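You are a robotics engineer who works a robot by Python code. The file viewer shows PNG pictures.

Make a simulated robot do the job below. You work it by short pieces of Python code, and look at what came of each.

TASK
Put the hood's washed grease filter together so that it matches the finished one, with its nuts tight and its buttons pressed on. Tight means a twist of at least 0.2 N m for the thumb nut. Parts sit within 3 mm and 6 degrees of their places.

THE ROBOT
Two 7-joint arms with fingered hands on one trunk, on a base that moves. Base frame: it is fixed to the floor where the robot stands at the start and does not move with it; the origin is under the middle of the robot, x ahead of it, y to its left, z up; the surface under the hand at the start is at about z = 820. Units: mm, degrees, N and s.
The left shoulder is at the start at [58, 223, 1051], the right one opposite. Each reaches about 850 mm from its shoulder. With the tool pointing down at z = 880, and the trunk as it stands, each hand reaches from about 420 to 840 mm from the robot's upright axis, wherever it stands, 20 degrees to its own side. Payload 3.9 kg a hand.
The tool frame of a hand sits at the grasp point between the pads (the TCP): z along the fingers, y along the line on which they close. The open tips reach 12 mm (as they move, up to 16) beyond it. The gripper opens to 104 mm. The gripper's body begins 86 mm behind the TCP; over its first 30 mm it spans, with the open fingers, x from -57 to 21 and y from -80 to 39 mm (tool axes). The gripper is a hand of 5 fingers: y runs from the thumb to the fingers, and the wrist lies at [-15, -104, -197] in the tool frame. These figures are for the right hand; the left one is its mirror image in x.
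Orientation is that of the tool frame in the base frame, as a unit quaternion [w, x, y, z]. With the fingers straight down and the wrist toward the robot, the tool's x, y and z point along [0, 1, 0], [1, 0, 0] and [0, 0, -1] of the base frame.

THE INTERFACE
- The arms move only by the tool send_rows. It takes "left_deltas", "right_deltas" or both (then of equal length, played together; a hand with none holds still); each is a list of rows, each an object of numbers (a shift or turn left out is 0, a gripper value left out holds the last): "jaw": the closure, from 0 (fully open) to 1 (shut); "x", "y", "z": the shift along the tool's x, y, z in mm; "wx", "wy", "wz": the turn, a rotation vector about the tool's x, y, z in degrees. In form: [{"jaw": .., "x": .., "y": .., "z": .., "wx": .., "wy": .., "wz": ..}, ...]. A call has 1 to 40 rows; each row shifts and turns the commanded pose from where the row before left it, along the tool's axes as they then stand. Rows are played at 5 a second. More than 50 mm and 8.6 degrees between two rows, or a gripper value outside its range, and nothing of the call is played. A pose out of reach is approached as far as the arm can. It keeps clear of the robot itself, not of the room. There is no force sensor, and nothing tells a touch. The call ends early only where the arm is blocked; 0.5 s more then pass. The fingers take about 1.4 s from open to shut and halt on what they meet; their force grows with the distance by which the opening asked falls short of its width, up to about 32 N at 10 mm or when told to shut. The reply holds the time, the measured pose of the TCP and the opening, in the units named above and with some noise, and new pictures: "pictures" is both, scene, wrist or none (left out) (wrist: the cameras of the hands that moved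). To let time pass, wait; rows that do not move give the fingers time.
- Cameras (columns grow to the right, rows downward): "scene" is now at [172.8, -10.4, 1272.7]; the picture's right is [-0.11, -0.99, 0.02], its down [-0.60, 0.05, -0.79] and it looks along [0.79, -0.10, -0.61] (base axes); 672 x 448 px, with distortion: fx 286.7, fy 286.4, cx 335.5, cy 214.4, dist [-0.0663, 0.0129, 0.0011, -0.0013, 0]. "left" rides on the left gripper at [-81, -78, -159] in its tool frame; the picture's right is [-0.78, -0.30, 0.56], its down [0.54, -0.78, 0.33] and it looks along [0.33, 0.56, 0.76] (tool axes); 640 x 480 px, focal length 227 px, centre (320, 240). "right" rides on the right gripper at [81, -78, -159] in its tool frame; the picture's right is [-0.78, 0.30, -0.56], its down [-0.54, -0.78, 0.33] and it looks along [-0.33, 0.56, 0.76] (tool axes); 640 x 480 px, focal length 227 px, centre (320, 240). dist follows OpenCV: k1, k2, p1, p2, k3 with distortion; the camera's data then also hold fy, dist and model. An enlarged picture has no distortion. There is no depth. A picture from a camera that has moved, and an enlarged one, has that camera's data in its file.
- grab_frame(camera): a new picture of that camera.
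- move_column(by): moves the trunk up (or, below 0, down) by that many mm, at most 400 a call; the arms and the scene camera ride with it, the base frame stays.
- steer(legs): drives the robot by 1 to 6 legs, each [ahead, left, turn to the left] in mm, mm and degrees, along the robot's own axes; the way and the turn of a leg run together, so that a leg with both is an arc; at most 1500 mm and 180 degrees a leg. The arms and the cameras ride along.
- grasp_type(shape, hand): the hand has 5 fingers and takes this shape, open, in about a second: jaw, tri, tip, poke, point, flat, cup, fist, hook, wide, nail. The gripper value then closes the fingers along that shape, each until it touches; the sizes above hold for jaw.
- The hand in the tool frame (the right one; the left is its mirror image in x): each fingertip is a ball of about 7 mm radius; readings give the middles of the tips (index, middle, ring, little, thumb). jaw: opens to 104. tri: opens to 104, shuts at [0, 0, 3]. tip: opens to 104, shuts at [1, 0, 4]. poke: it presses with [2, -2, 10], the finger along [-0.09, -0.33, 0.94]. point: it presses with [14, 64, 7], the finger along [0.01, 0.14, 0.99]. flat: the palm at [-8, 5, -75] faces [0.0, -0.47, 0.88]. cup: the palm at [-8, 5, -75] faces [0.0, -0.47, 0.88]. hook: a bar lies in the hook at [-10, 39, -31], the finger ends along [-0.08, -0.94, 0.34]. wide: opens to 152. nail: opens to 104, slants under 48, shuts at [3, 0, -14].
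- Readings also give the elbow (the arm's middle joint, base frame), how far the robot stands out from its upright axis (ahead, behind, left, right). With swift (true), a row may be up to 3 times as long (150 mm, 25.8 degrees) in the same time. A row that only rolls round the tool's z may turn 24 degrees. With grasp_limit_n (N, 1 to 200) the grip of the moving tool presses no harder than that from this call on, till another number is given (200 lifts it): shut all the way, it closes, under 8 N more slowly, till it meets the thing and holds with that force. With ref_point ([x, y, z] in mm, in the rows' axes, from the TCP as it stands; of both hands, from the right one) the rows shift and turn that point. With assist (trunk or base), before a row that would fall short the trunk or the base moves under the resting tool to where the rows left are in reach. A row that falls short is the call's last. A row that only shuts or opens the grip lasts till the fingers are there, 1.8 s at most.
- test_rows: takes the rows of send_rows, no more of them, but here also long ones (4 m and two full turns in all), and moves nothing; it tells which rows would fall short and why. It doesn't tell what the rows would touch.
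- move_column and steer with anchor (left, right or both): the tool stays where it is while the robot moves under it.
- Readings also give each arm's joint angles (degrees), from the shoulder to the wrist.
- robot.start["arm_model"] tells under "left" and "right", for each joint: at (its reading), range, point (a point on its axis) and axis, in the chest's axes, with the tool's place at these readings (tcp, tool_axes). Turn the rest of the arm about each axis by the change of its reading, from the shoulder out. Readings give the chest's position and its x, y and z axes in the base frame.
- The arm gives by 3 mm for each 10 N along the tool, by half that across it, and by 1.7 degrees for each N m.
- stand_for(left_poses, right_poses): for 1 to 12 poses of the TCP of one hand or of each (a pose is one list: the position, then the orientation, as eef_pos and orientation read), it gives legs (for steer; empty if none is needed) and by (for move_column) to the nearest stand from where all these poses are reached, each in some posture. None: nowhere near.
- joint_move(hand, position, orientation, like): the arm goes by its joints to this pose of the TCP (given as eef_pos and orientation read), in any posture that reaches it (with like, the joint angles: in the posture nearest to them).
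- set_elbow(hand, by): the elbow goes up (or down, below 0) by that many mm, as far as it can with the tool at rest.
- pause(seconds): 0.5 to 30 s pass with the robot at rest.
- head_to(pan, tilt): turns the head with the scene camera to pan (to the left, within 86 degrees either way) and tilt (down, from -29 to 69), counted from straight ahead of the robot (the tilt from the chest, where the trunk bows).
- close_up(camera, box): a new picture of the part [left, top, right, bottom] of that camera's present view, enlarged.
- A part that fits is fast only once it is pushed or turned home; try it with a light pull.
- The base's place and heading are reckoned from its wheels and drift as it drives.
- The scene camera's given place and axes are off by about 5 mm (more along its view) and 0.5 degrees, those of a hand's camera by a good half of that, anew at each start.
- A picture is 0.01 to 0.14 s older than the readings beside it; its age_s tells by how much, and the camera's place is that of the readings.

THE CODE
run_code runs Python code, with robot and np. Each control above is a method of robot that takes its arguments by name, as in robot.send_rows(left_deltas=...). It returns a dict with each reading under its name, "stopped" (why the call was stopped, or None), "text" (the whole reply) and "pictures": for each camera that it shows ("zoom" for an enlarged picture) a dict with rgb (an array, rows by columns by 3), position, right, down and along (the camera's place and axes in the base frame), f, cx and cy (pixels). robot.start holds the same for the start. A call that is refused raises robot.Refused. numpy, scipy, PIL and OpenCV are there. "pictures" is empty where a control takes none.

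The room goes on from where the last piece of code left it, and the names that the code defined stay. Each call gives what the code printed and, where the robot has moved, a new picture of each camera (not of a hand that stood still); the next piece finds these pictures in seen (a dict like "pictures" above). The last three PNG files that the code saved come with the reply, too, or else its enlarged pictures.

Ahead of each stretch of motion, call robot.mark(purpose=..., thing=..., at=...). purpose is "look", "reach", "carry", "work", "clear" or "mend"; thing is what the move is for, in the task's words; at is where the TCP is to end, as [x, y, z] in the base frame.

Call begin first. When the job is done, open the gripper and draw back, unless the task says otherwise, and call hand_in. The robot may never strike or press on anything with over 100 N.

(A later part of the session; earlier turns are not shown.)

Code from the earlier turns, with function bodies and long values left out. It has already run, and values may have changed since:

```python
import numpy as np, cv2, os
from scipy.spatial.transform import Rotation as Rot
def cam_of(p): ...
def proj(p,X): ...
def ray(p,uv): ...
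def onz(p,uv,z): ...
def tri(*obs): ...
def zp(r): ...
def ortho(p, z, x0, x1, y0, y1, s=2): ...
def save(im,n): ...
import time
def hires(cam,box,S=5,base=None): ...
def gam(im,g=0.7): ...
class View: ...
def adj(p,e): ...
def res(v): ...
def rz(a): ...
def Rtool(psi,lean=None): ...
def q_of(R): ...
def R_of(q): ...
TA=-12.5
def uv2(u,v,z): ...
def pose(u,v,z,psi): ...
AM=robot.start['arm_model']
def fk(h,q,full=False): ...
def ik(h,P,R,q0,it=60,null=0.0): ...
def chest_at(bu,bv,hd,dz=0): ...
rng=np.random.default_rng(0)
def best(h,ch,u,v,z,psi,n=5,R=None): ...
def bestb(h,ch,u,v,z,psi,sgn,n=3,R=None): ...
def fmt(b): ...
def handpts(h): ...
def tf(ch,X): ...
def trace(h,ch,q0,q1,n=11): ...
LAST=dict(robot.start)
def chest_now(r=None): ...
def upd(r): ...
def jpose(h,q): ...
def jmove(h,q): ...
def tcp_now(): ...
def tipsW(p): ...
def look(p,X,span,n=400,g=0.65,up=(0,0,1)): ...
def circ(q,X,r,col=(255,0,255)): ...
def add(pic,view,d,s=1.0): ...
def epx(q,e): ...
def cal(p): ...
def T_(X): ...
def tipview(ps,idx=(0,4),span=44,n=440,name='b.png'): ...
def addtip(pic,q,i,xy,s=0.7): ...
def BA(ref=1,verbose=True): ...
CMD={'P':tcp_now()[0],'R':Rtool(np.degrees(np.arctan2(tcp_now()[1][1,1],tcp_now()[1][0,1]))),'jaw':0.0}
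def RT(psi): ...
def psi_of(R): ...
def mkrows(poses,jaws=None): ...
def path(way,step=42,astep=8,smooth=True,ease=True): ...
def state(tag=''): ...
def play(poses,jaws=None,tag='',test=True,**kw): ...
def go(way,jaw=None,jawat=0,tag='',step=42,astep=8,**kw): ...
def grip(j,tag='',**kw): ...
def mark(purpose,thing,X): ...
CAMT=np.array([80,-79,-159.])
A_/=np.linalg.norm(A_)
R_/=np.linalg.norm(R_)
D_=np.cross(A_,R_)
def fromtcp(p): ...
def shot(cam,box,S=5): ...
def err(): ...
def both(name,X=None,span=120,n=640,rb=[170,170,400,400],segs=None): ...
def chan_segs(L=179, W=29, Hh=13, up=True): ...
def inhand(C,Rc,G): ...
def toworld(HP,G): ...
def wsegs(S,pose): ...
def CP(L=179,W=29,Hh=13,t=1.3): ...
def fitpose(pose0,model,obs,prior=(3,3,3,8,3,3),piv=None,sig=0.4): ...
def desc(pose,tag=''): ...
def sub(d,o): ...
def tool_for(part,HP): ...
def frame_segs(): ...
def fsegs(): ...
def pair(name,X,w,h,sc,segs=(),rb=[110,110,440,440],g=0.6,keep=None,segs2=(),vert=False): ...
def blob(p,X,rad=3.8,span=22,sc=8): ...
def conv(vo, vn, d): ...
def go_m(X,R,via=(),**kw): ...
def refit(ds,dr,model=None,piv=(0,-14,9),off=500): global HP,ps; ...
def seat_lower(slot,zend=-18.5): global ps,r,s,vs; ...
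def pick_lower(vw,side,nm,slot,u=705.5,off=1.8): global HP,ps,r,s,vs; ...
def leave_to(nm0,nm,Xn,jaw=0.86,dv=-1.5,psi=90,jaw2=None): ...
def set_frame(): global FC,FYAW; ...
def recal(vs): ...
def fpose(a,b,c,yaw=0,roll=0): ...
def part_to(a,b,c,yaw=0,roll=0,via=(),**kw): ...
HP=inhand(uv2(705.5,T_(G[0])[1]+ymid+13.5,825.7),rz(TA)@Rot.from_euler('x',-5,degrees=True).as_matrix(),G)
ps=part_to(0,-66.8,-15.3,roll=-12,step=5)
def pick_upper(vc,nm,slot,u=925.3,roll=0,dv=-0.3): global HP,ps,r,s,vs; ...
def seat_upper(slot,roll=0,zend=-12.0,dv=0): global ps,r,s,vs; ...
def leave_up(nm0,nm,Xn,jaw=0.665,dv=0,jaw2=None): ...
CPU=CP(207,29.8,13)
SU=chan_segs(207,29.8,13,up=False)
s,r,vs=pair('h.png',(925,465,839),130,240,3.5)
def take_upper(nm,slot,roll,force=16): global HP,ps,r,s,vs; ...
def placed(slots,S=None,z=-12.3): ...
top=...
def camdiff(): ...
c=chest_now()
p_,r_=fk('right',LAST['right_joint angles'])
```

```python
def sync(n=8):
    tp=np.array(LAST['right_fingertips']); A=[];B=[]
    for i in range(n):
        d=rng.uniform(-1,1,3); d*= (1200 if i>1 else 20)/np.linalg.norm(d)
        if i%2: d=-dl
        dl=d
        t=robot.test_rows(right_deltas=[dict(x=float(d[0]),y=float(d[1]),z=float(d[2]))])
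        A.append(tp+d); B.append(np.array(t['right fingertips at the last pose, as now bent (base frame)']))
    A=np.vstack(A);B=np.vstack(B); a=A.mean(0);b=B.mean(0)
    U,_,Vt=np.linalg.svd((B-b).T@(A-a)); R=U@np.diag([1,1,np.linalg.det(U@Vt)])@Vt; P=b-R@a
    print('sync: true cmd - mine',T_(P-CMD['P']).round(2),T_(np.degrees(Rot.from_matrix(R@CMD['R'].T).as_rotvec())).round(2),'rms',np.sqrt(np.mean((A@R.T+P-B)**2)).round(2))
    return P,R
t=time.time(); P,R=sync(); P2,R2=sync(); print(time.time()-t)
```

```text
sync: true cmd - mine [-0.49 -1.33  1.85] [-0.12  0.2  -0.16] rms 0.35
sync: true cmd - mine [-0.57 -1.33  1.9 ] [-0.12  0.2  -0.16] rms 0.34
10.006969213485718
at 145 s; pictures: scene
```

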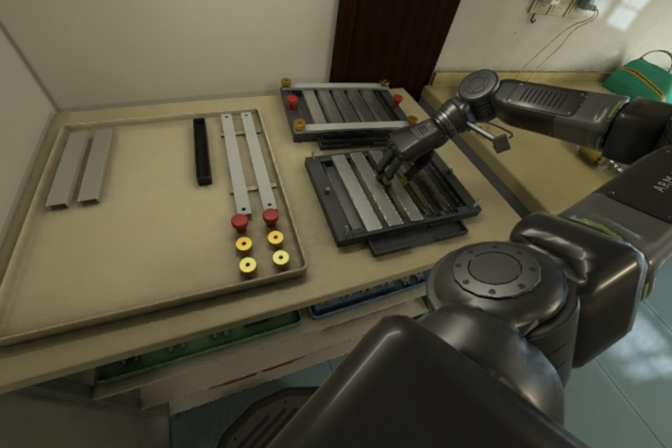

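```python
CMD['P'],CMD['R']=P,R
def raw_now(): return np.array(LAST['right_eef_pos'],float),R_of(LAST['right_orientation'])
def cam_tcp():
    g=robot.grab_frame(camera='right')['pictures']['right']
    Rg=np.array([g['right'],g['down'],g['along']]).T; U,_,Vt=np.linalg.svd(Rg@np.array([R_,D_,A_])); R=U@Vt
    return np.asarray(g['position'])-R@CAMT,R
_EST={}
def tcp_now():
    key=(LAST['t'],tuple(CMD['P'].round(3)))
    if key not in _EST:
        a=raw_now(); b=cam_tcp(); dP=(a[0]+b[0])/2-CMD['P']
        dw=(Rot.from_matrix(a[1]@CMD['R'].T).as_rotvec()+Rot.from_matrix(b[1]@CMD['R'].T).as_rotvec())/2
        k=0.45 if np.linalg.norm(dP)<2 else 0.9
        _EST.clear(); _EST[key]=(CMD['P']+k*dP,Rot.from_rotvec(k*dw).as_matrix()@CMD['R'])
    return _EST[key]
def state(tag=''):
    P,R=raw_now(); b=cam_tcp(); e=np.degrees(Rot.from_matrix(R@CMD['R'].T).as_rotvec())
    print(tag,'t',LAST['t'],'cmd',T_(CMD['P']).round(1),'psi',round(psi_of(CMD['R']),1),'read',T_(P-CMD['P']).round(1),T_(e).round(2),'cam',T_(b[0]-CMD['P']).round(1),'gap',LAST['right_finger_gap'],'tips',[LAST['right_fingertips'][i] for i in (0,1,4)],'q',np.round(LAST['right_joint angles']).astype(int).tolist(),'elb',T_(LAST['right_elbow']).round())
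def go_m(X,R,via=(),**kw): return go(list(via)+[(X,R)],**kw)
leave_up('third upper channel (light baffle)','fourth upper channel (light baffle)',(912,498.6,853),jaw=0.672,dv=-1.5)
s,r,vs=pair('h.png',(925,520,839),130,240,4.2,np.concatenate([wsegs(top,(uv2(925.3,k,826),rz(TA))) for k in (499.8,547.4)]))
```

```text
open t 146.2 cmd [739.4 -62.8 846.1] psi 90.7 read [-0.3 -0.3  0.8] [0.18 0.16 0.13] cam [-0.1 -0.7  0.4] gap 32.8 tips [[9.2, 22.9, 3.4], [-9.3, 21.1, 2.9], [-0.5, -23.4, 3.2]] q [64, 116, -75, 101, 150, -67, -96] elb [ 472. -241. 1127.]
 t 151.2 cmd [912.  498.6 853. ] psi 90.0 read [ 1.8 -1.   0.4] [ 0.13 -0.1  -0.36] cam [ 3.  -1.2  0.3] gap 35.3 tips [[9.2, 24.0, 4.0], [-8.8, 23.5, 4.1], [-0.5, -26.3, 2.6]] q [87, 12, -51, 42, 78, -74, -41] elb [721. 177. 997.]
at 151 s; pictures: scene, right, h.png
```

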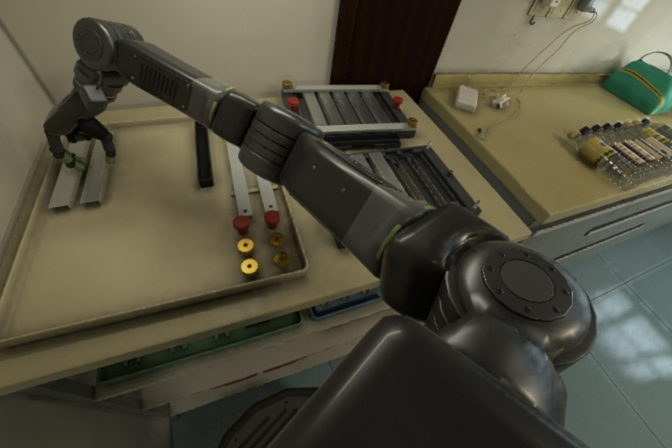

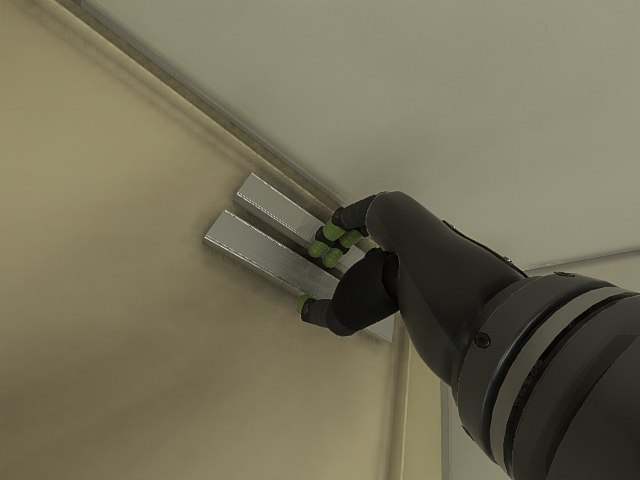

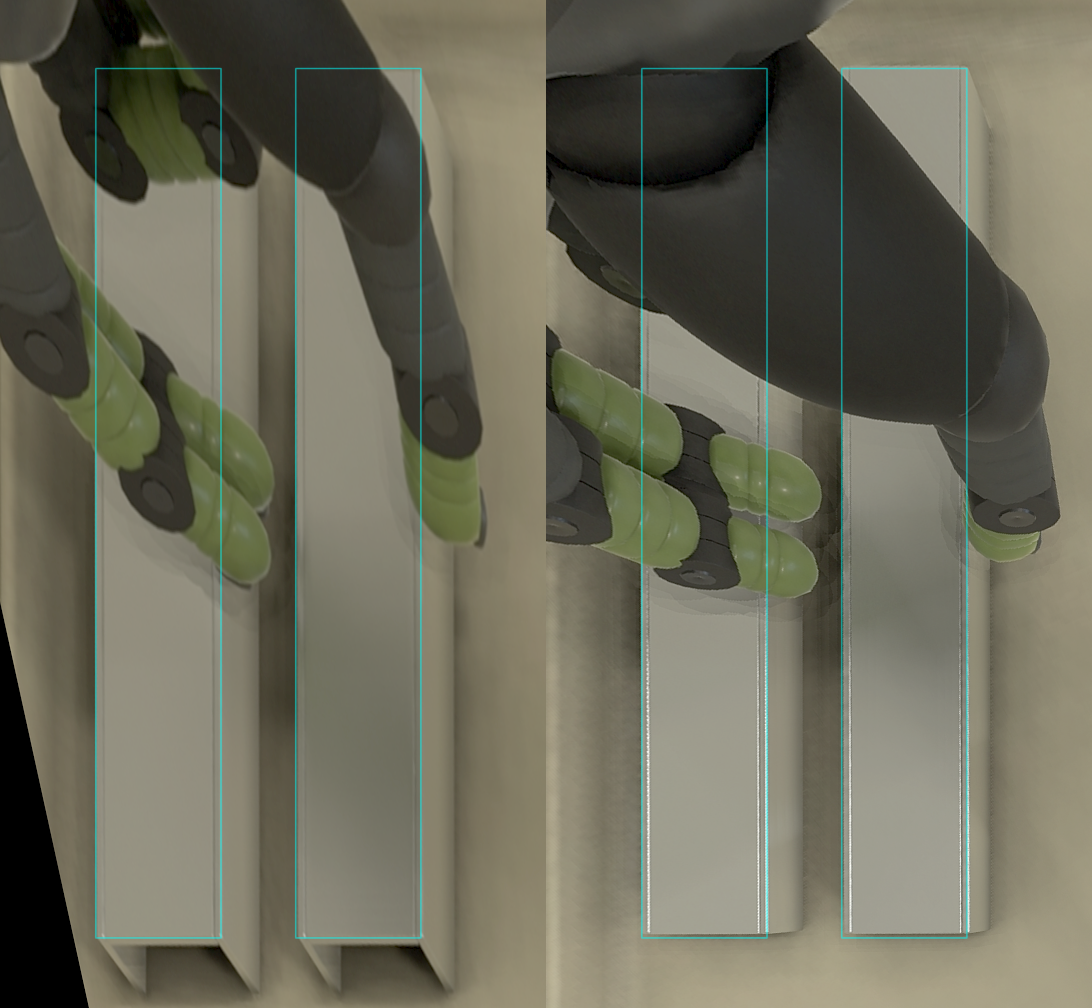

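```python
go([((912,498.8,846.5),None),((912,495.5,839.5),None)],step=5)
take_upper('fourth upper channel (light baffle)',-44,7,force=18)
```

```text
t 152.1 cmd [912.  495.5 839.5] psi 90.0 read [ 1.  -0.2  2.2] [ 0.25 -0.2  -0.24] cam [ 1.6 -0.9  1.9] gap 35.4 tips [[9.2, 24.0, 4.0], [-9.7, 22.6, 4.4], [-0.5, -26.3, 2.6]] q [86, 13, -51, 43, 78, -74, -41] elb [722. 175. 984.]
 t 153.0 cmd [912.  495.5 839.5] psi 90.0 read [1.2 0.1 1.8] [ 0.24 -0.09 -0.24] cam [ 1.7 -0.6  1.4] gap 27.6 tips [[8.9, 20.0, 4.0], [-8.5, 19.6, 3.1], [0.6, -21.7, 2.6]] q [86, 13, -51, 42, 78, -74, -42] elb [722. 175. 984.]
 t 158.1 cmd [ 729.  -104.8  867.5] psi 89.7 read [0.7 0.1 0.4] [-0.1  -0.28 -0.14] cam [ 1.6  0.4 -0.2] gap 24.4 tips [[8.9, 18.4, 3.7], [-7.7, 19.7, 3.9], [-0.1, -19.5, 2.7]] q [67, 119, -76, 96, 150, -74, -97] elb [ 454. -238. 1136.]
 centre [ 741.9 -103.9  852.9] roll,pitch,yaw [ 6.94 -0.14 -0.05]
at 158 s; pictures: scene, right, f.png
```

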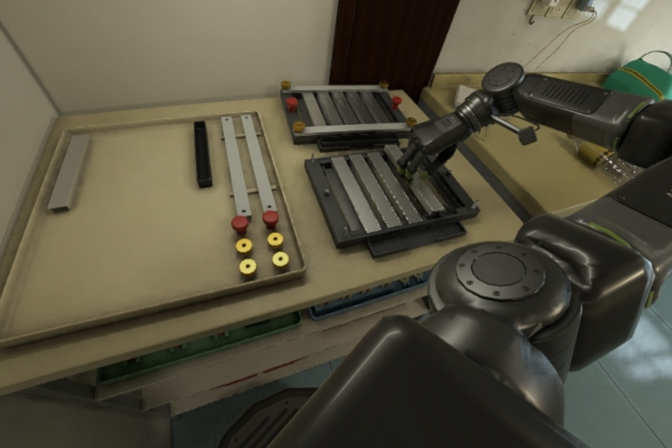

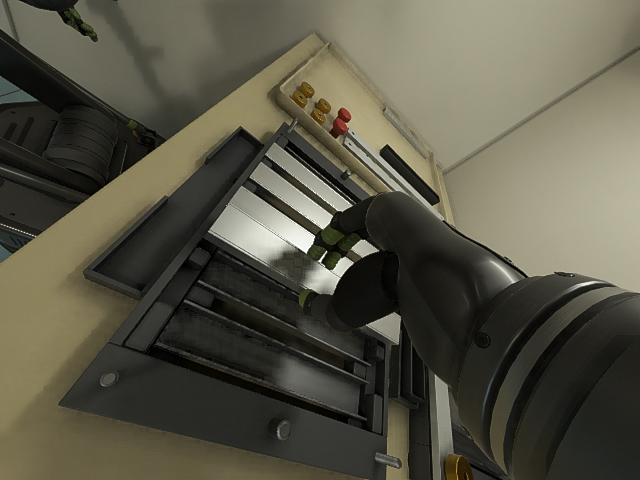

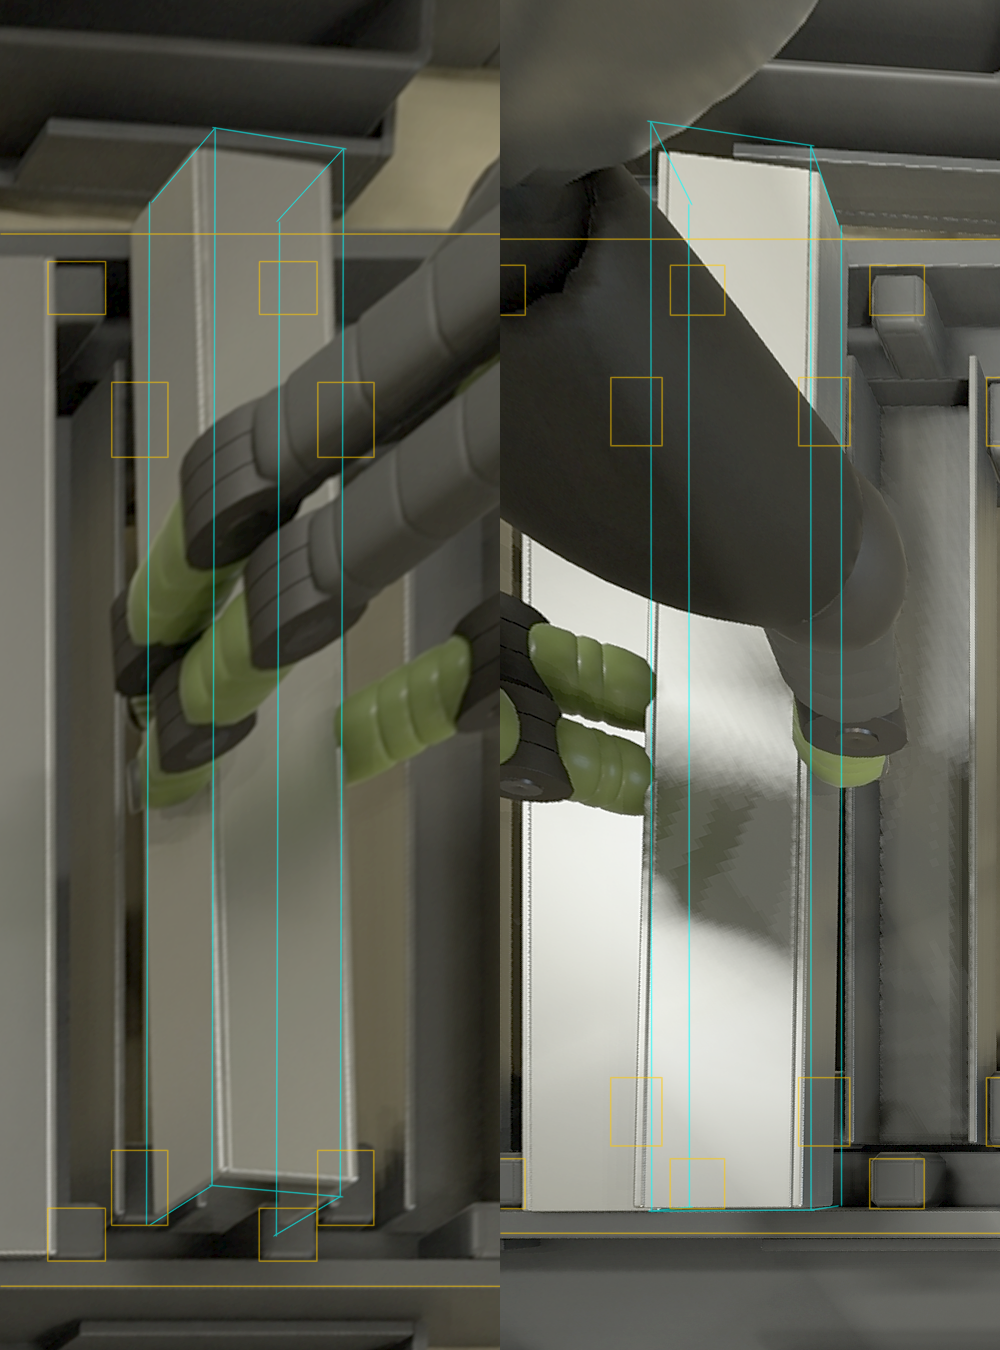

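```python
refit(dict(nlT=(219,1168),nrT=(358,1179),nlb=(153,1222),flT=(193,150),frT=(329,169),flb=(131,229)),dict(nlT=(634,1206),nrT=(804,1207),nrb=(834,1204),flT=(659,152),frT=(819,172),frb=(848,248)),model=CPU,piv=(-12,0,9))
seat_upper(-44,roll=7,zend=-11.5,dv=0.6)
```

```text
fit [ 0.37  0.26 -0.21 -1.34  1.98 -0.16] res mm [-0.   1.  -0.2  0.8  0.8 -1.2 -0.7  0.3 -0.7 -0.1 -0.3 -0.5  0.2  0.5
 -0.3  0.2 -0.2  0.4  0.7 -0.6  0.6 -0.7  0.3 -0.3]
 centre [ 741.9 -103.8  852.3] roll,pitch,yaw [ 5.6   1.86 -0.09]
 t 158.8 cmd [ 728.5 -105.8  863.4] psi 89.9 read [ 0.9 -1.3 -0.2] [ 0.38 -0.18  0.04] cam [ 1.  -0.2  1.3] gap 24.5 tips [[8.9, 18.4, 3.7], [-7.7, 19.7, 3.9], [-0.1, -19.5, 2.7]] q [69, 120, -79, 97, 151, -73, -100] elb [ 449. -243. 1131.]
   part in frame [  0.5 -43.7   4.5] [ 7.16 -0.1   0.  ]
 t 159.9 cmd [ 728.5 -105.8  849.4] psi 89.9 read [ 0.7  0.1 -0. ] [ 0.15 -0.2   0.04] cam [ 1.2 -0.7  0.6] gap 24.5 tips [[8.1, 20.0, 3.2], [-8.7, 18.4, 4.6], [-0.1, -19.5, 2.7]] q [69, 119, -81, 97, 151, -72, -102] elb [ 451. -241. 1126.]
   part in frame [  0.5 -43.5  -9.6] [ 7.07 -0.11  0.02]
at 160 s; pictures: scene, right, g.png
```

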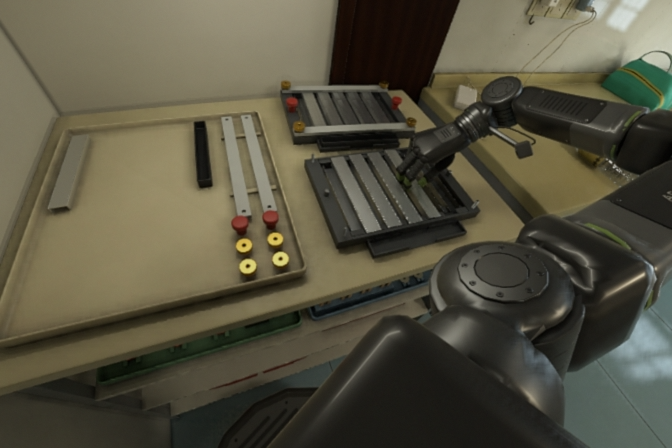

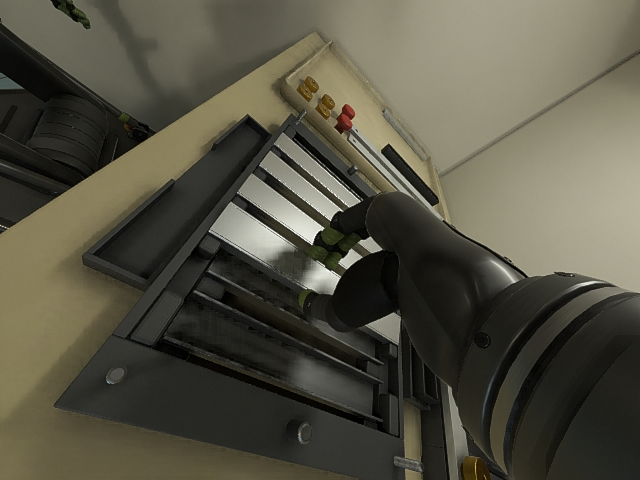

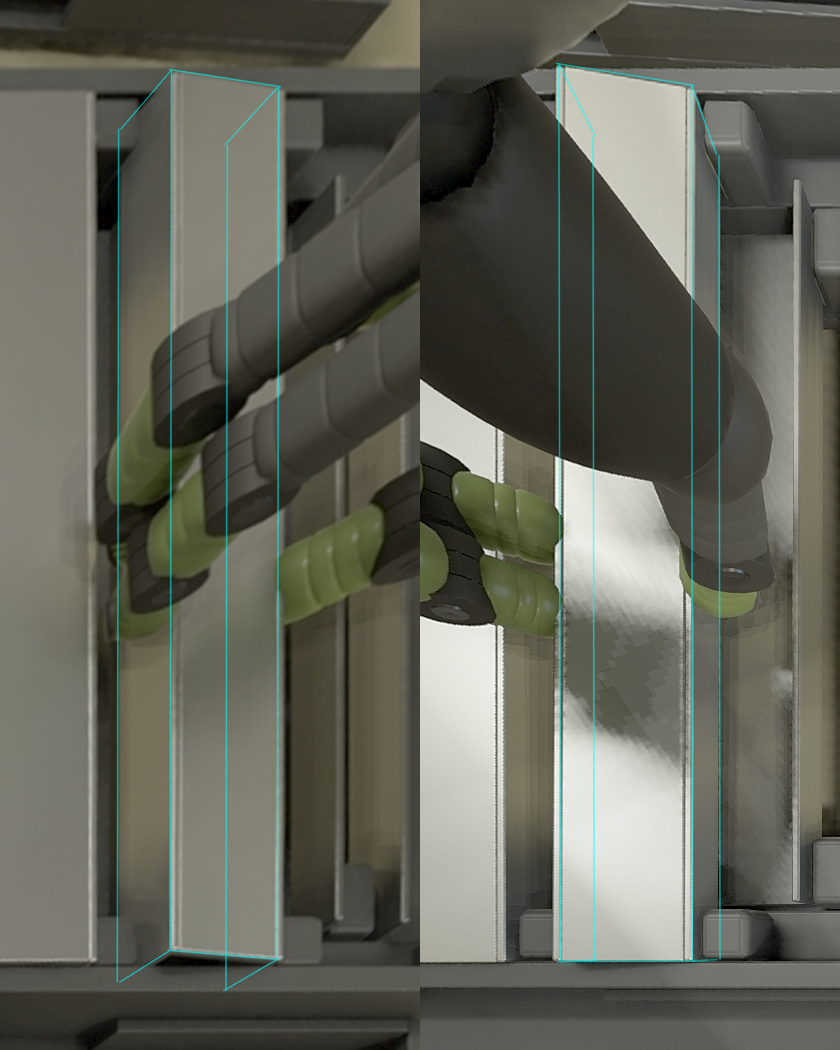

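```python
leave_up('fourth upper channel (light baffle)','fifth upper channel (light baffle)',(903,544.5,853),jaw=0.672,dv=-1.5)
s,r,vs=pair('h.png',(915,565,839),130,240,4.2,np.concatenate([wsegs(top,(uv2(925.3,k,826),rz(TA))) for k in (547.4,)]))
```

```text
open t 161.0 cmd [ 728.5 -105.8  849.4] psi 89.9 read [ 0.4 -1.3 -0.1] [ 0.15 -0.2   0.04] cam [-0.3 -0.6 -0.5] gap 33.9 tips [[8.8, 23.2, 3.2], [-9.0, 23.7, 4.4], [0.0, -24.9, 3.5]] q [69, 119, -81, 97, 151, -71, -102] elb [ 451. -241. 1126.]
 t 166.5 cmd [903.  544.5 853. ] psi 90.0 read [-1.9 -0.3 -1.3] [-0.01  0.11 -0.24] cam [-1.2 -0.4 -0.9] gap 34.5 tips [[8.8, 23.4, 4.9], [-8.2, 24.5, 3.7], [0.0, -24.9, 3.5]] q [91, 4, -53, 30, 79, -71, -44] elb [ 706.  225. 1010.]
at 167 s; pictures: scene, right, h.png
```

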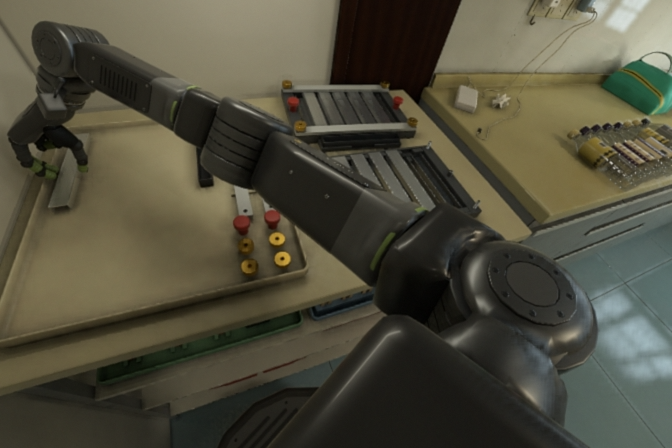

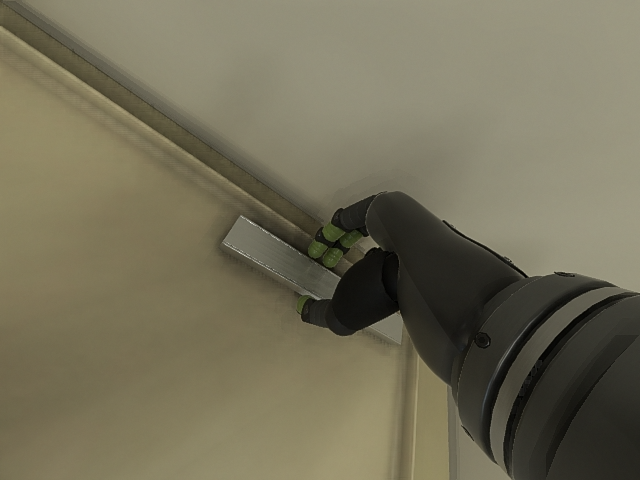

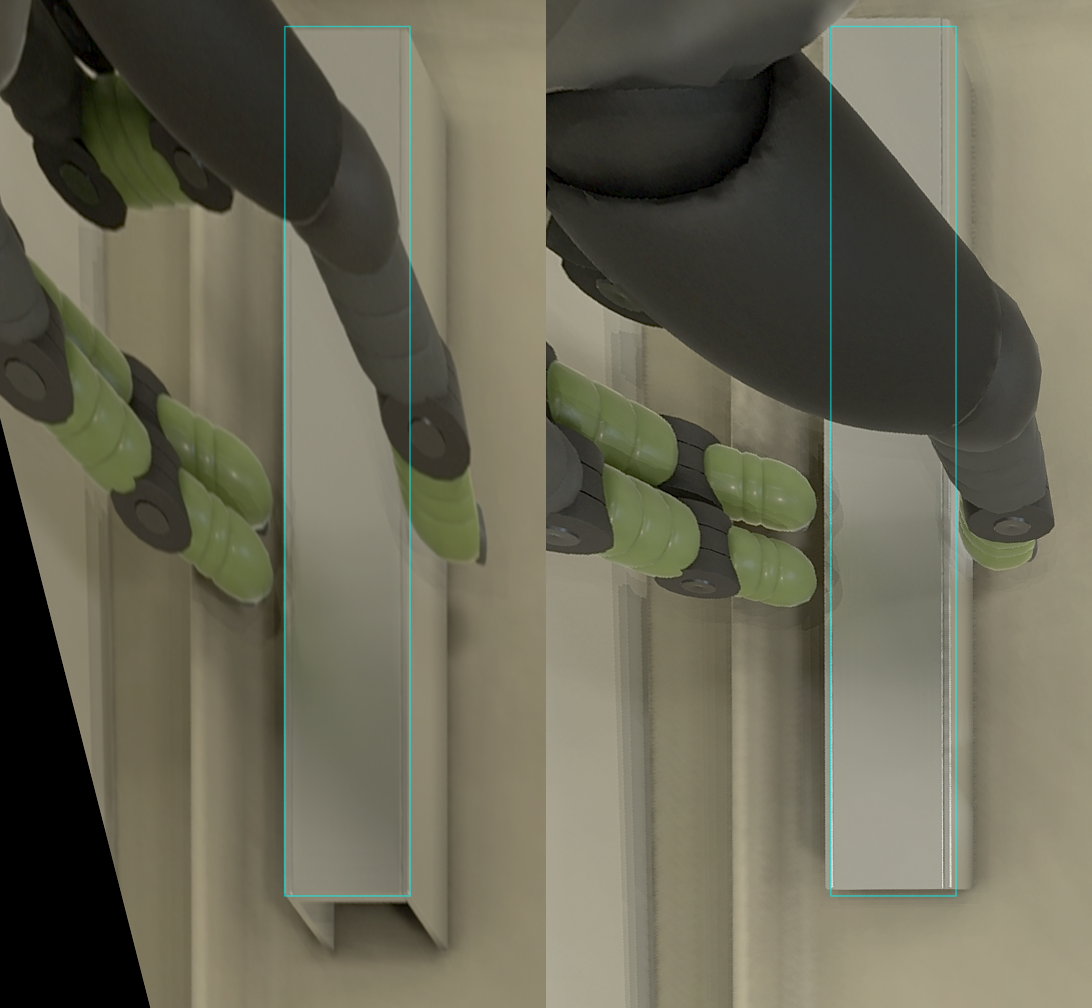

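```python
go([((904,547.0,848),None),((904,546.8,845.5),None),((904,544.0,840.3),None)],step=4.5)
take_upper('fifth upper channel (light baffle)',-88,7,force=24)
```

```text
t 167.8 cmd [904.  544.  840.3] psi 90.0 read [-0.6 -1.   5.1] [ 0.72 -0.27 -0.24] cam [-0.4 -0.7  5.1] gap 34.1 tips [[8.8, 23.4, 4.9], [-9.1, 22.6, 2.7], [0.0, -24.9, 3.5]] q [90, 4, -53, 30, 79, -70, -45] elb [ 707.  225. 1009.]
 t 169.1 cmd [904.  544.  840.3] psi 90.0 read [-1.1  0.3  7.1] [ 0.48 -0.18 -0.24] cam [-0.4 -0.1  6.7] gap 22.0 tips [[7.4, 13.6, 2.6], [-8.3, 17.0, 2.0], [0.4, -13.9, 0.9]] q [90, 4, -53, 29, 79, -71, -45] elb [ 704.  226. 1013.]
Traceback (most recent call last):
  File "code68", line 3, in <module>
    take_upper('fifth upper channel (light baffle)',-88,7,force=24)
    ~~~~~~~~~~^^^^^^^^^^^^^^^^^^^^^^^^^^^^^^^^^^^^^^^^^^^^^^^^^^^^^
  File "code60", line 6, in take_upper
    assert 37<(tp[0,1]+tp[1,1])/2-tp[4,1]<46 and T_(G[0])[2]<843
           ^^^^^^^^^^^^^^^^^^^^^^^^^^^^^^^^^^^^^^^^^^^^^^^^^^^^^
AssertionError
at 169 s; pictures: scene, right
```

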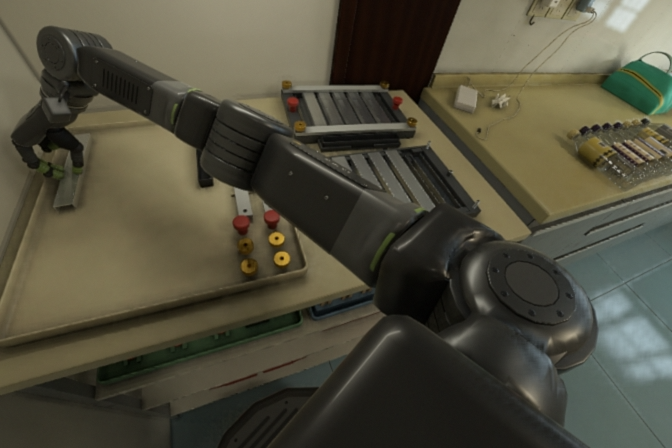

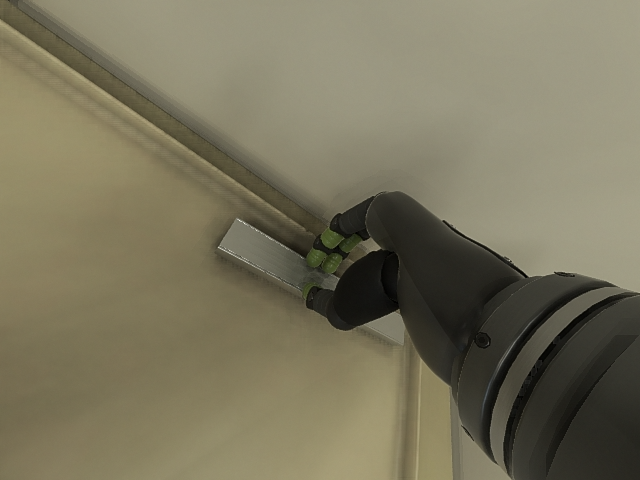

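```python
mark('mend','fifth upper channel (light baffle)',(904,535,840))
go([((904,544.0,849),None)],step=8,jaw=0.665,grasp_limit_n=20)
s,r,vs=pair('h.png',(915,555,839),130,240,4.2,np.concatenate([wsegs(top,(uv2(925.3,k,826),rz(TA))) for k in (547.4,)]))
```

```text
t 170.0 cmd [904. 544. 849.] psi 90.0 read [-0.5 -0.2  0. ] [-0.11 -0.01 -0.24] cam [-1.3 -0.7 -0. ] gap 36.3 tips [[8.5, 25.7, 3.8], [-9.5, 23.5, 3.9], [-0.1, -28.8, 2.6]] q [91, 3, -53, 28, 79, -71, -45] elb [ 700.  228. 1015.]
at 170 s; pictures: scene, right, h.png
```

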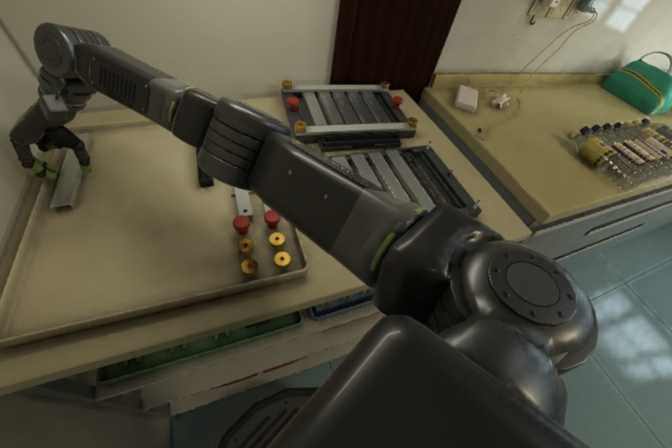

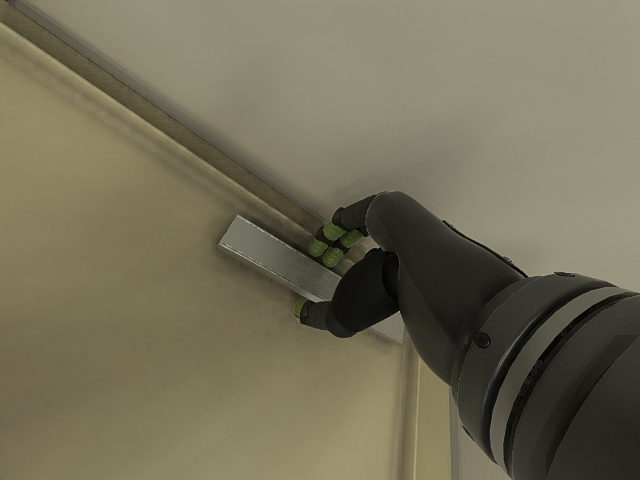

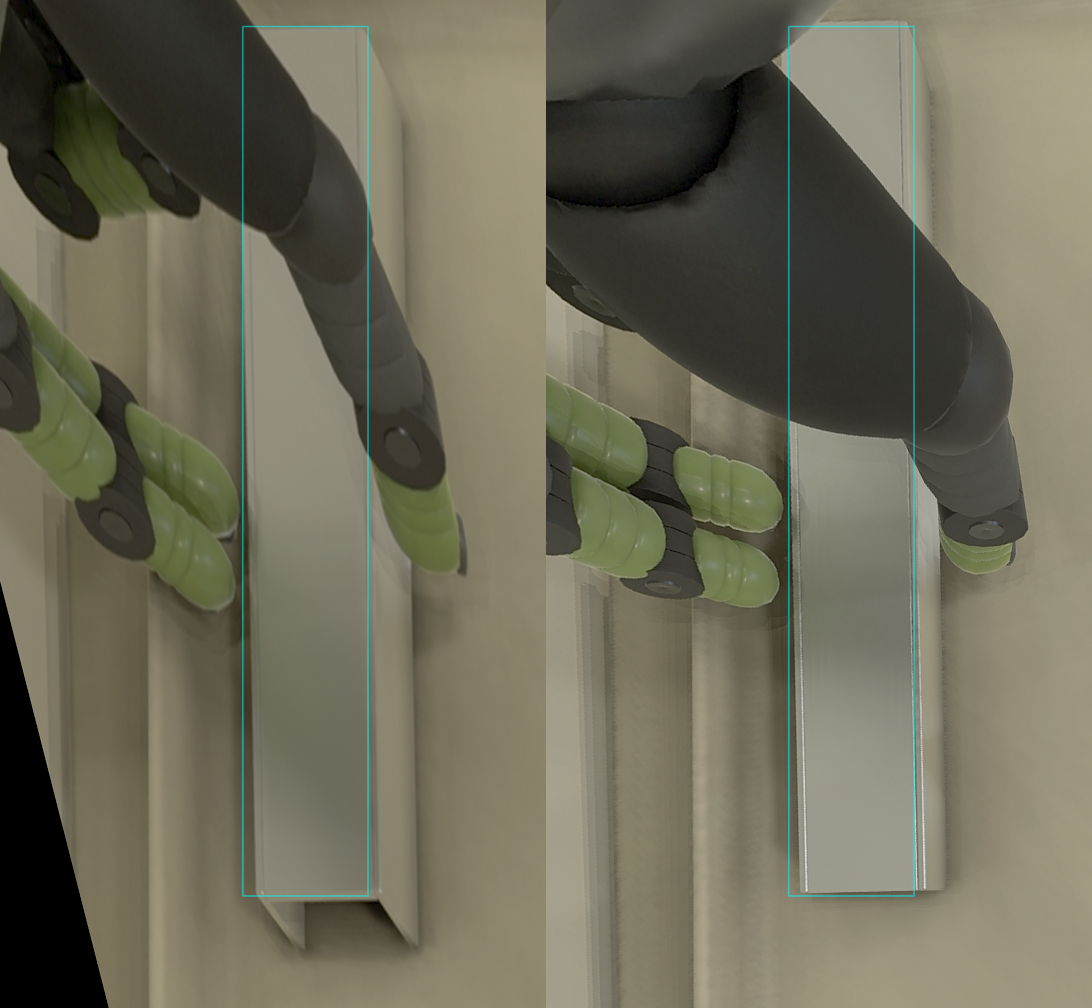

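```python
go([((904,544.0,845.5),None),((904,537,844),None),((904,532,840),None)],step=4.5)
if T_(raw_now()[0])[2]<842.3: take_upper('fifth upper channel (light baffle)',-88,7,force=18)
```

```text
t 171.3 cmd [904. 532. 840.] psi 90.0 read [ 0.2  0.1 -1.5] [ 0.    0.   -0.24] cam [ 0.6 -1.4 -1.6] gap 34.5 tips [[8.5, 25.7, 3.8], [-8.6, 24.6, 3.7], [0.2, -26.2, 3.2]] q [88, 6, -53, 34, 78, -71, -43] elb [ 707.  212. 1000.]
 t 172.2 cmd [904. 532. 840.] psi 90.0 read [ 0.1 -0.  -1.6] [ 0.    0.   -0.24] cam [ 0.5 -1.5 -1.7] gap 25.2 tips [[8.7, 18.4, 4.3], [-9.3, 19.1, 4.4], [0.5, -20.8, 2.6]] q [88, 6, -53, 34, 78, -71, -43] elb [ 707.  212. 1000.]
 t 177.8 cmd [ 719.9 -148.5  865.9] psi 89.9 read [-0.1  1.3 -0.4] [-0.15 -0.27 -0.18] cam [-0.6 -0.4  0.3] gap 23.3 tips [[9.4, 18.1, 3.9], [-9.1, 19.2, 4.5], [0.9, -20.5, 2.5]] q [71, 120, -80, 90, 149, -80, -102] elb [ 444. -241. 1122.]
 centre [ 741.2 -147.8  852.9] roll,pitch,yaw [ 6.94 -0.14 -0.1 ]
at 178 s; pictures: scene, right, f.png
```

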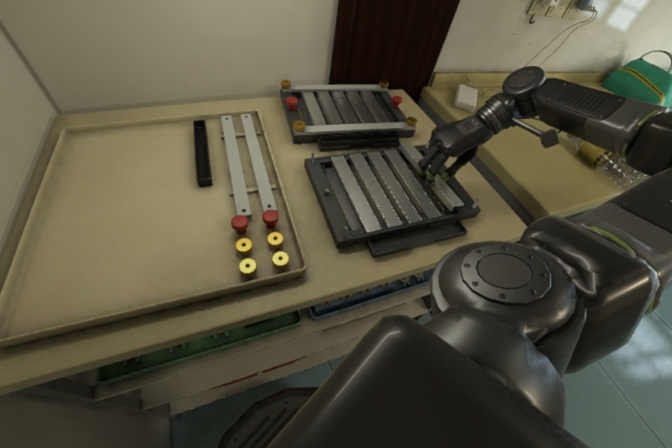

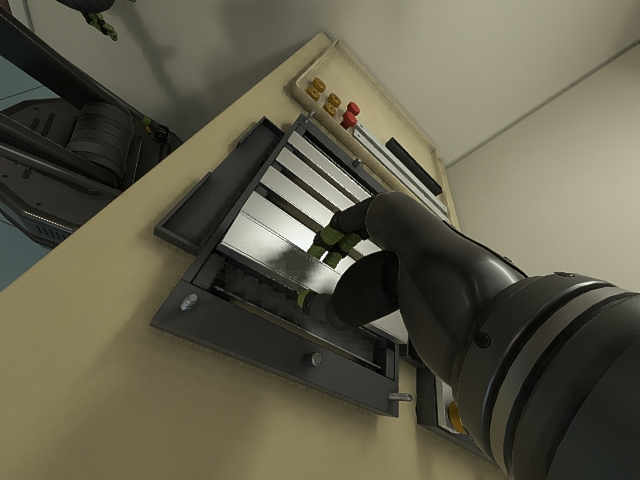

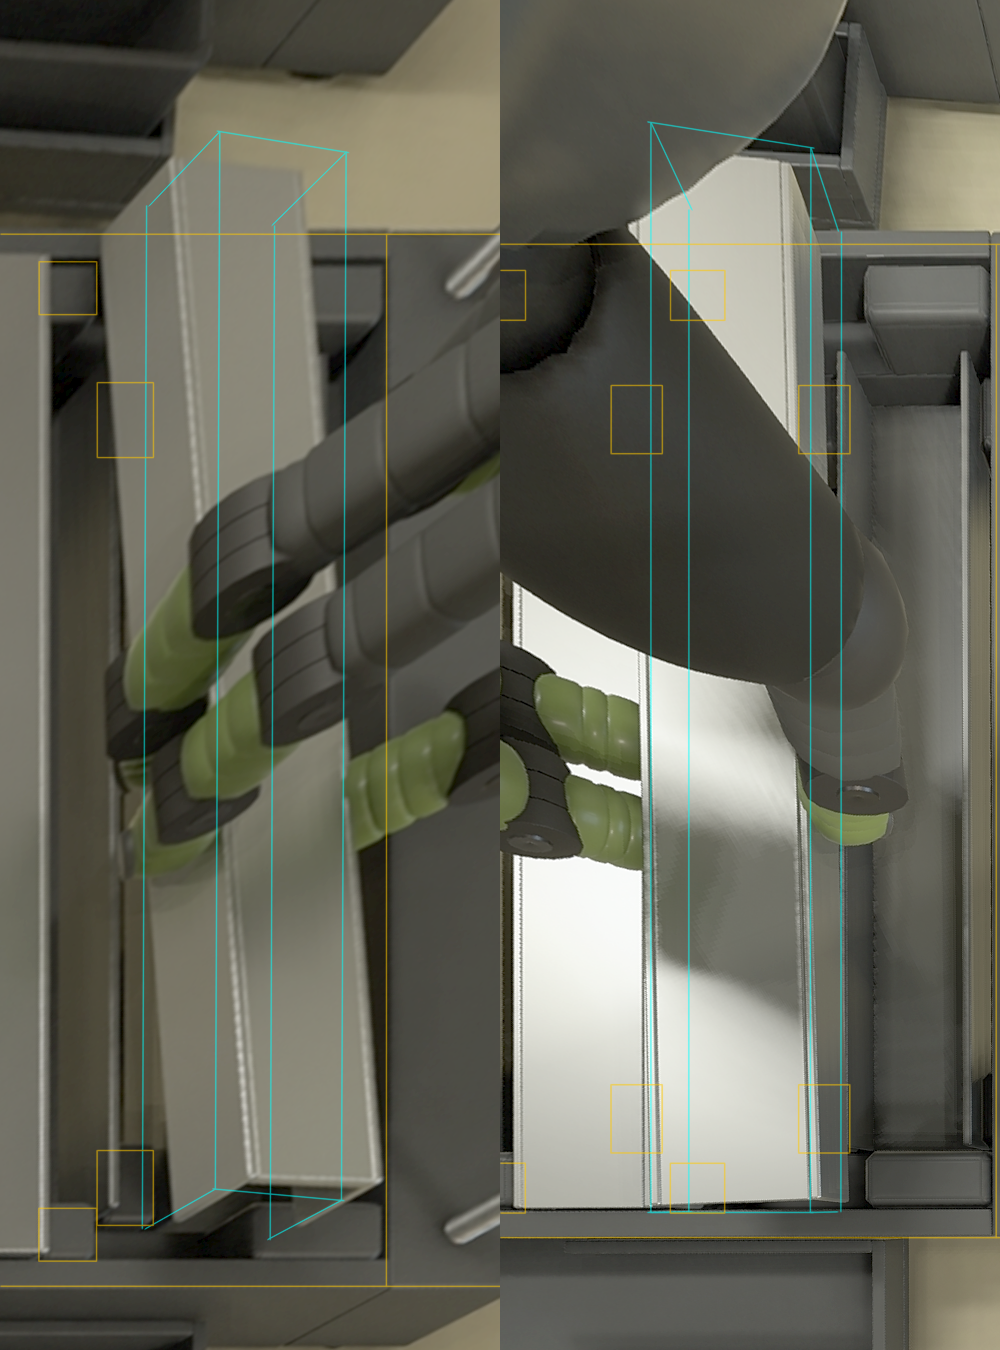

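```python
refit(dict(nlT=(248,1175),nrT=(382,1181),nlb=(176,1222),flT=(167,157),frT=(303,172),flb=(103,233)),dict(nlT=(647,1205),nrT=(821,1197),nrb=(849,1202),frT=(792,162),frb=(821,245)),model=CPU,piv=(-21,0,9))
ps=part_to(0,-87.4,4.5,roll=6,step=8)
s,r,vs=pair('f.png',(745,-61.2-88,857),100,270,5,wsegs(SU,ps),segs2=fsegs())
```

```text
fit [ 0.79  0.24  0.68 -1.53  2.29  2.36] res mm [-0.4  0.1  0.2 -0.5 -0.  -0.6 -0.1 -0.6 -0.3 -1.5 -0.6 -0.7  1.   0.9
 -0.3  1.3 -0.1  0.8  0.3  0.3  0.5  0.4]
 centre [ 741.6 -146.9  852.9] roll,pitch,yaw [5.4  2.   2.39]
 t 178.4 cmd [ 719.  -149.1  861.1] psi 87.6 read [-1.6 -1.5 -1.6] [ 0.   -0.21 -0.25] cam [-0.6 -0.2 -0.2] gap 23.3 tips [[9.4, 18.1, 3.9], [-9.1, 19.2, 4.5], [0.9, -20.5, 2.5]] q [73, 122, -83, 92, 150, -77, -103] elb [ 431. -243. 1124.]
   part in frame [ -0.5 -87.8   4.1] [ 6.02 -0.13 -0.08]
at 178 s; pictures: scene, right, f.png
```

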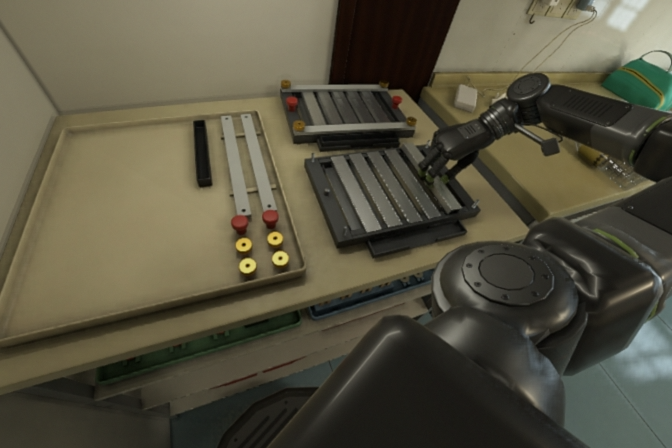

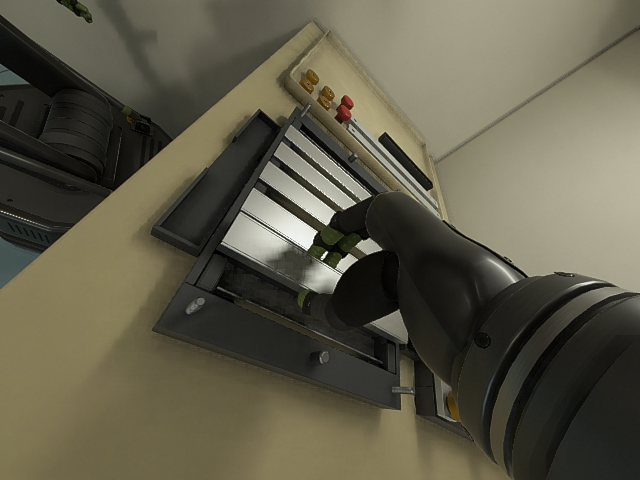

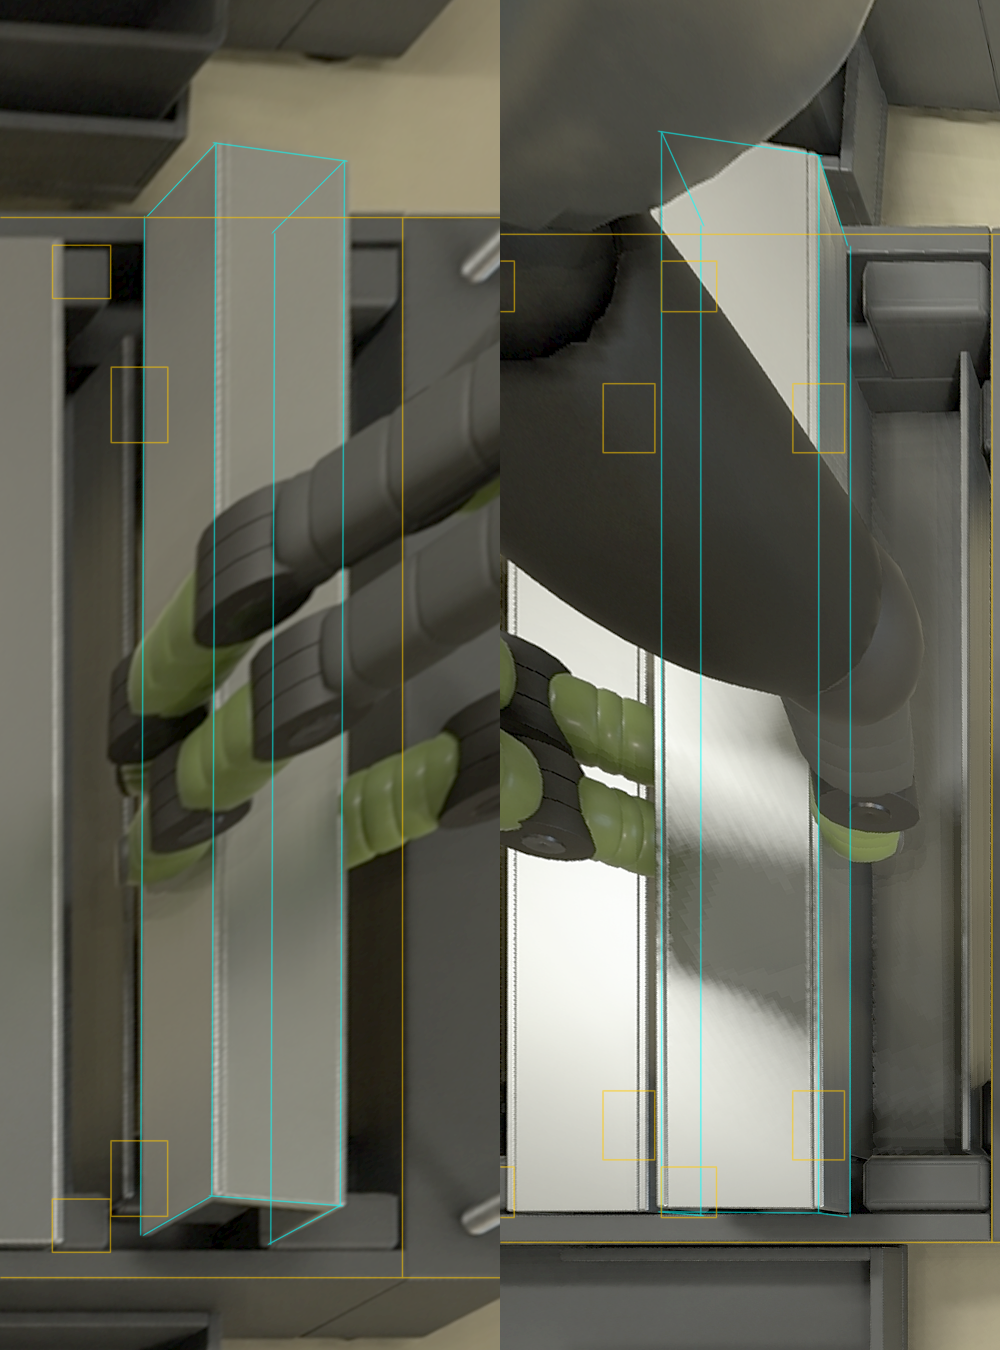

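```python
ps=part_to(0,-87.4,-10.0,roll=6,step=5)
s,r,vs=pair('g.png',(742,-61.2-88,845),100,250,4.2,wsegs(SU,ps))
def yawrange(h,ch,u,v,z,psis=range(-180,271,15)):
    """continuous range of hand turns at a place, starting from the present wrist branch"""
    rg=np.array(AM[h]['range']); out=None
    for p0 in (30,60,0,90):
        b=bestb(h,ch,u,v,z,p0,-1)
        if b is not None: break
    if b is None: return None
    P=ch[1].T@(uv2(u,v,z)-ch[0]); lim=[]
    for sg in (-1,1):
        q=b[1].copy(); p=p0; zmin=9999
        while abs(p-p0)<300:
            qn,e,pts=ik(h,P,ch[1].T@RT(p+sg*10),q,it=25,null=0.25)
            ez=tf(ch,pts[3])[0,2]
            if e>2 or np.abs(qn-q).max()>35 or np.minimum(qn-rg[:,0],rg[:,1]-qn).min()<3 or ez<930: break
            q=qn;p+=sg*10
        lim.append(p)
    return lim
studs={'NL':(643.7,85),'FL':(840,85),'NR':(643.7,-207),'FR':(840,-207)}
for st in [(255,245,28,0),(200,200,10,0),(200,150,10,0),(150,150,10,0),(200,100,0,0),(150,100,0,0),(200,150,10,80),(230,150,0,80)]:
    c=chest_at(*st); print(st,{k:yawrange('right',c,*p,865) for k,p in studs.items()})
    print('     ',[(n,(lambda b:None if b is None else round(b[0]))(bestb('right',c,u,v,z,p,-1))) for n,u,v,z,p in [('trough',926,304,842,90),('bar1',885,242,840,90),('bar2',885,196,840,90),('nutC',627,252,840,60),('holder',613,-61,845,0),('barN',644,-61,855,0),('barF',840,-61,855,0)]])
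```

```text
t 179.5 cmd [ 719.  -149.1  846.6] psi 87.6 read [-0.5 -0.9 -0.2] [ 0.13 -0.32 -0.14] cam [-1.5  0.1 -0.2] gap 23.4 tips [[9.4, 18.1, 3.9], [-9.1, 19.2, 4.5], [1.4, -19.5, 2.6]] q [73, 121, -85, 92, 150, -76, -104] elb [ 433. -244. 1118.]
   part in frame [ -0.4 -87.6 -10. ] [ 6.07 -0.16 -0.03]
(255, 245, 28, 0) {'NL': [80, 200], 'FL': [-50, 160], 'NR': [30, 30], 'FR': [-100, 100]}
      [('trough', 40), ('bar1', 42), ('bar2', 41), ('nutC', None), ('holder', None), ('barN', None), ('barF', 26)]
(200, 200, 10, 0) {'NL': [-80, 240], 'FL': [-100, 130], 'NR': [-70, 130], 'FR': [-120, 80]}
      [('trough', None), ('bar1', 19), ('bar2', 29), ('nutC', 22), ('holder', None), ('barN', 4), ('barF', 46)]
(200, 150, 10, 0) {'NL': [-70, 250], 'FL': [-90, 130], 'NR': [-60, 140], 'FR': [-120, 100]}
      [('trough', None), ('bar1', None), ('bar2', 18), ('nutC', 28), ('holder', None), ('barN', 3), ('barF', 43)]
(150, 150, 10, 0) {'NL': [-90, 190], 'FL': [-80, 90], 'NR': [-60, 130], 'FR': [-110, 70]}
      [('trough', None), ('bar1', None), ('bar2', None), ('nutC', 37), ('holder', 7), ('barN', 13), ('barF', 45)]
(200, 100, 0, 0) {'NL': [-90, 190], 'FL': [-70, 100], 'NR': [-110, 160], 'FR': [-110, 90]}
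      [('trough', None), ('bar1', None), ('bar2', None), ('nutC', 31), ('holder', 5), ('barN', 11), ('barF', 42)]
(150, 100, 0, 0) {'NL': [-100, 170], 'FL': [-50, 70], 'NR': [-120, 150], 'FR': [-90, 60]}
      [('trough', None), ('bar1', None), ('bar2', None), ('nutC', 29), ('holder', 15), ('barN', 22), ('barF', 45)]
(200, 150, 10, 80) {'NL': [-60, 250], 'FL': [-110, 120], 'NR': [-70, 210], 'FR': [-140, 90]}
      [('trough', None), ('bar1', None), ('bar2', None), ('nutC', 30), ('holder', 1), ('barN', 6), ('barF', 48)]
(230, 150, 0, 80) {'NL': [-70, 250], 'FL': [-100, 120], 'NR': [-110, 210], 'FR': [-130, 90]}
      [('trough', None), ('bar1', None), ('bar2', None), ('nutC', 33), ('holder', 2), ('barN', 7), ('barF', 48)]
at 179 s; pictures: scene, right, g.png
```

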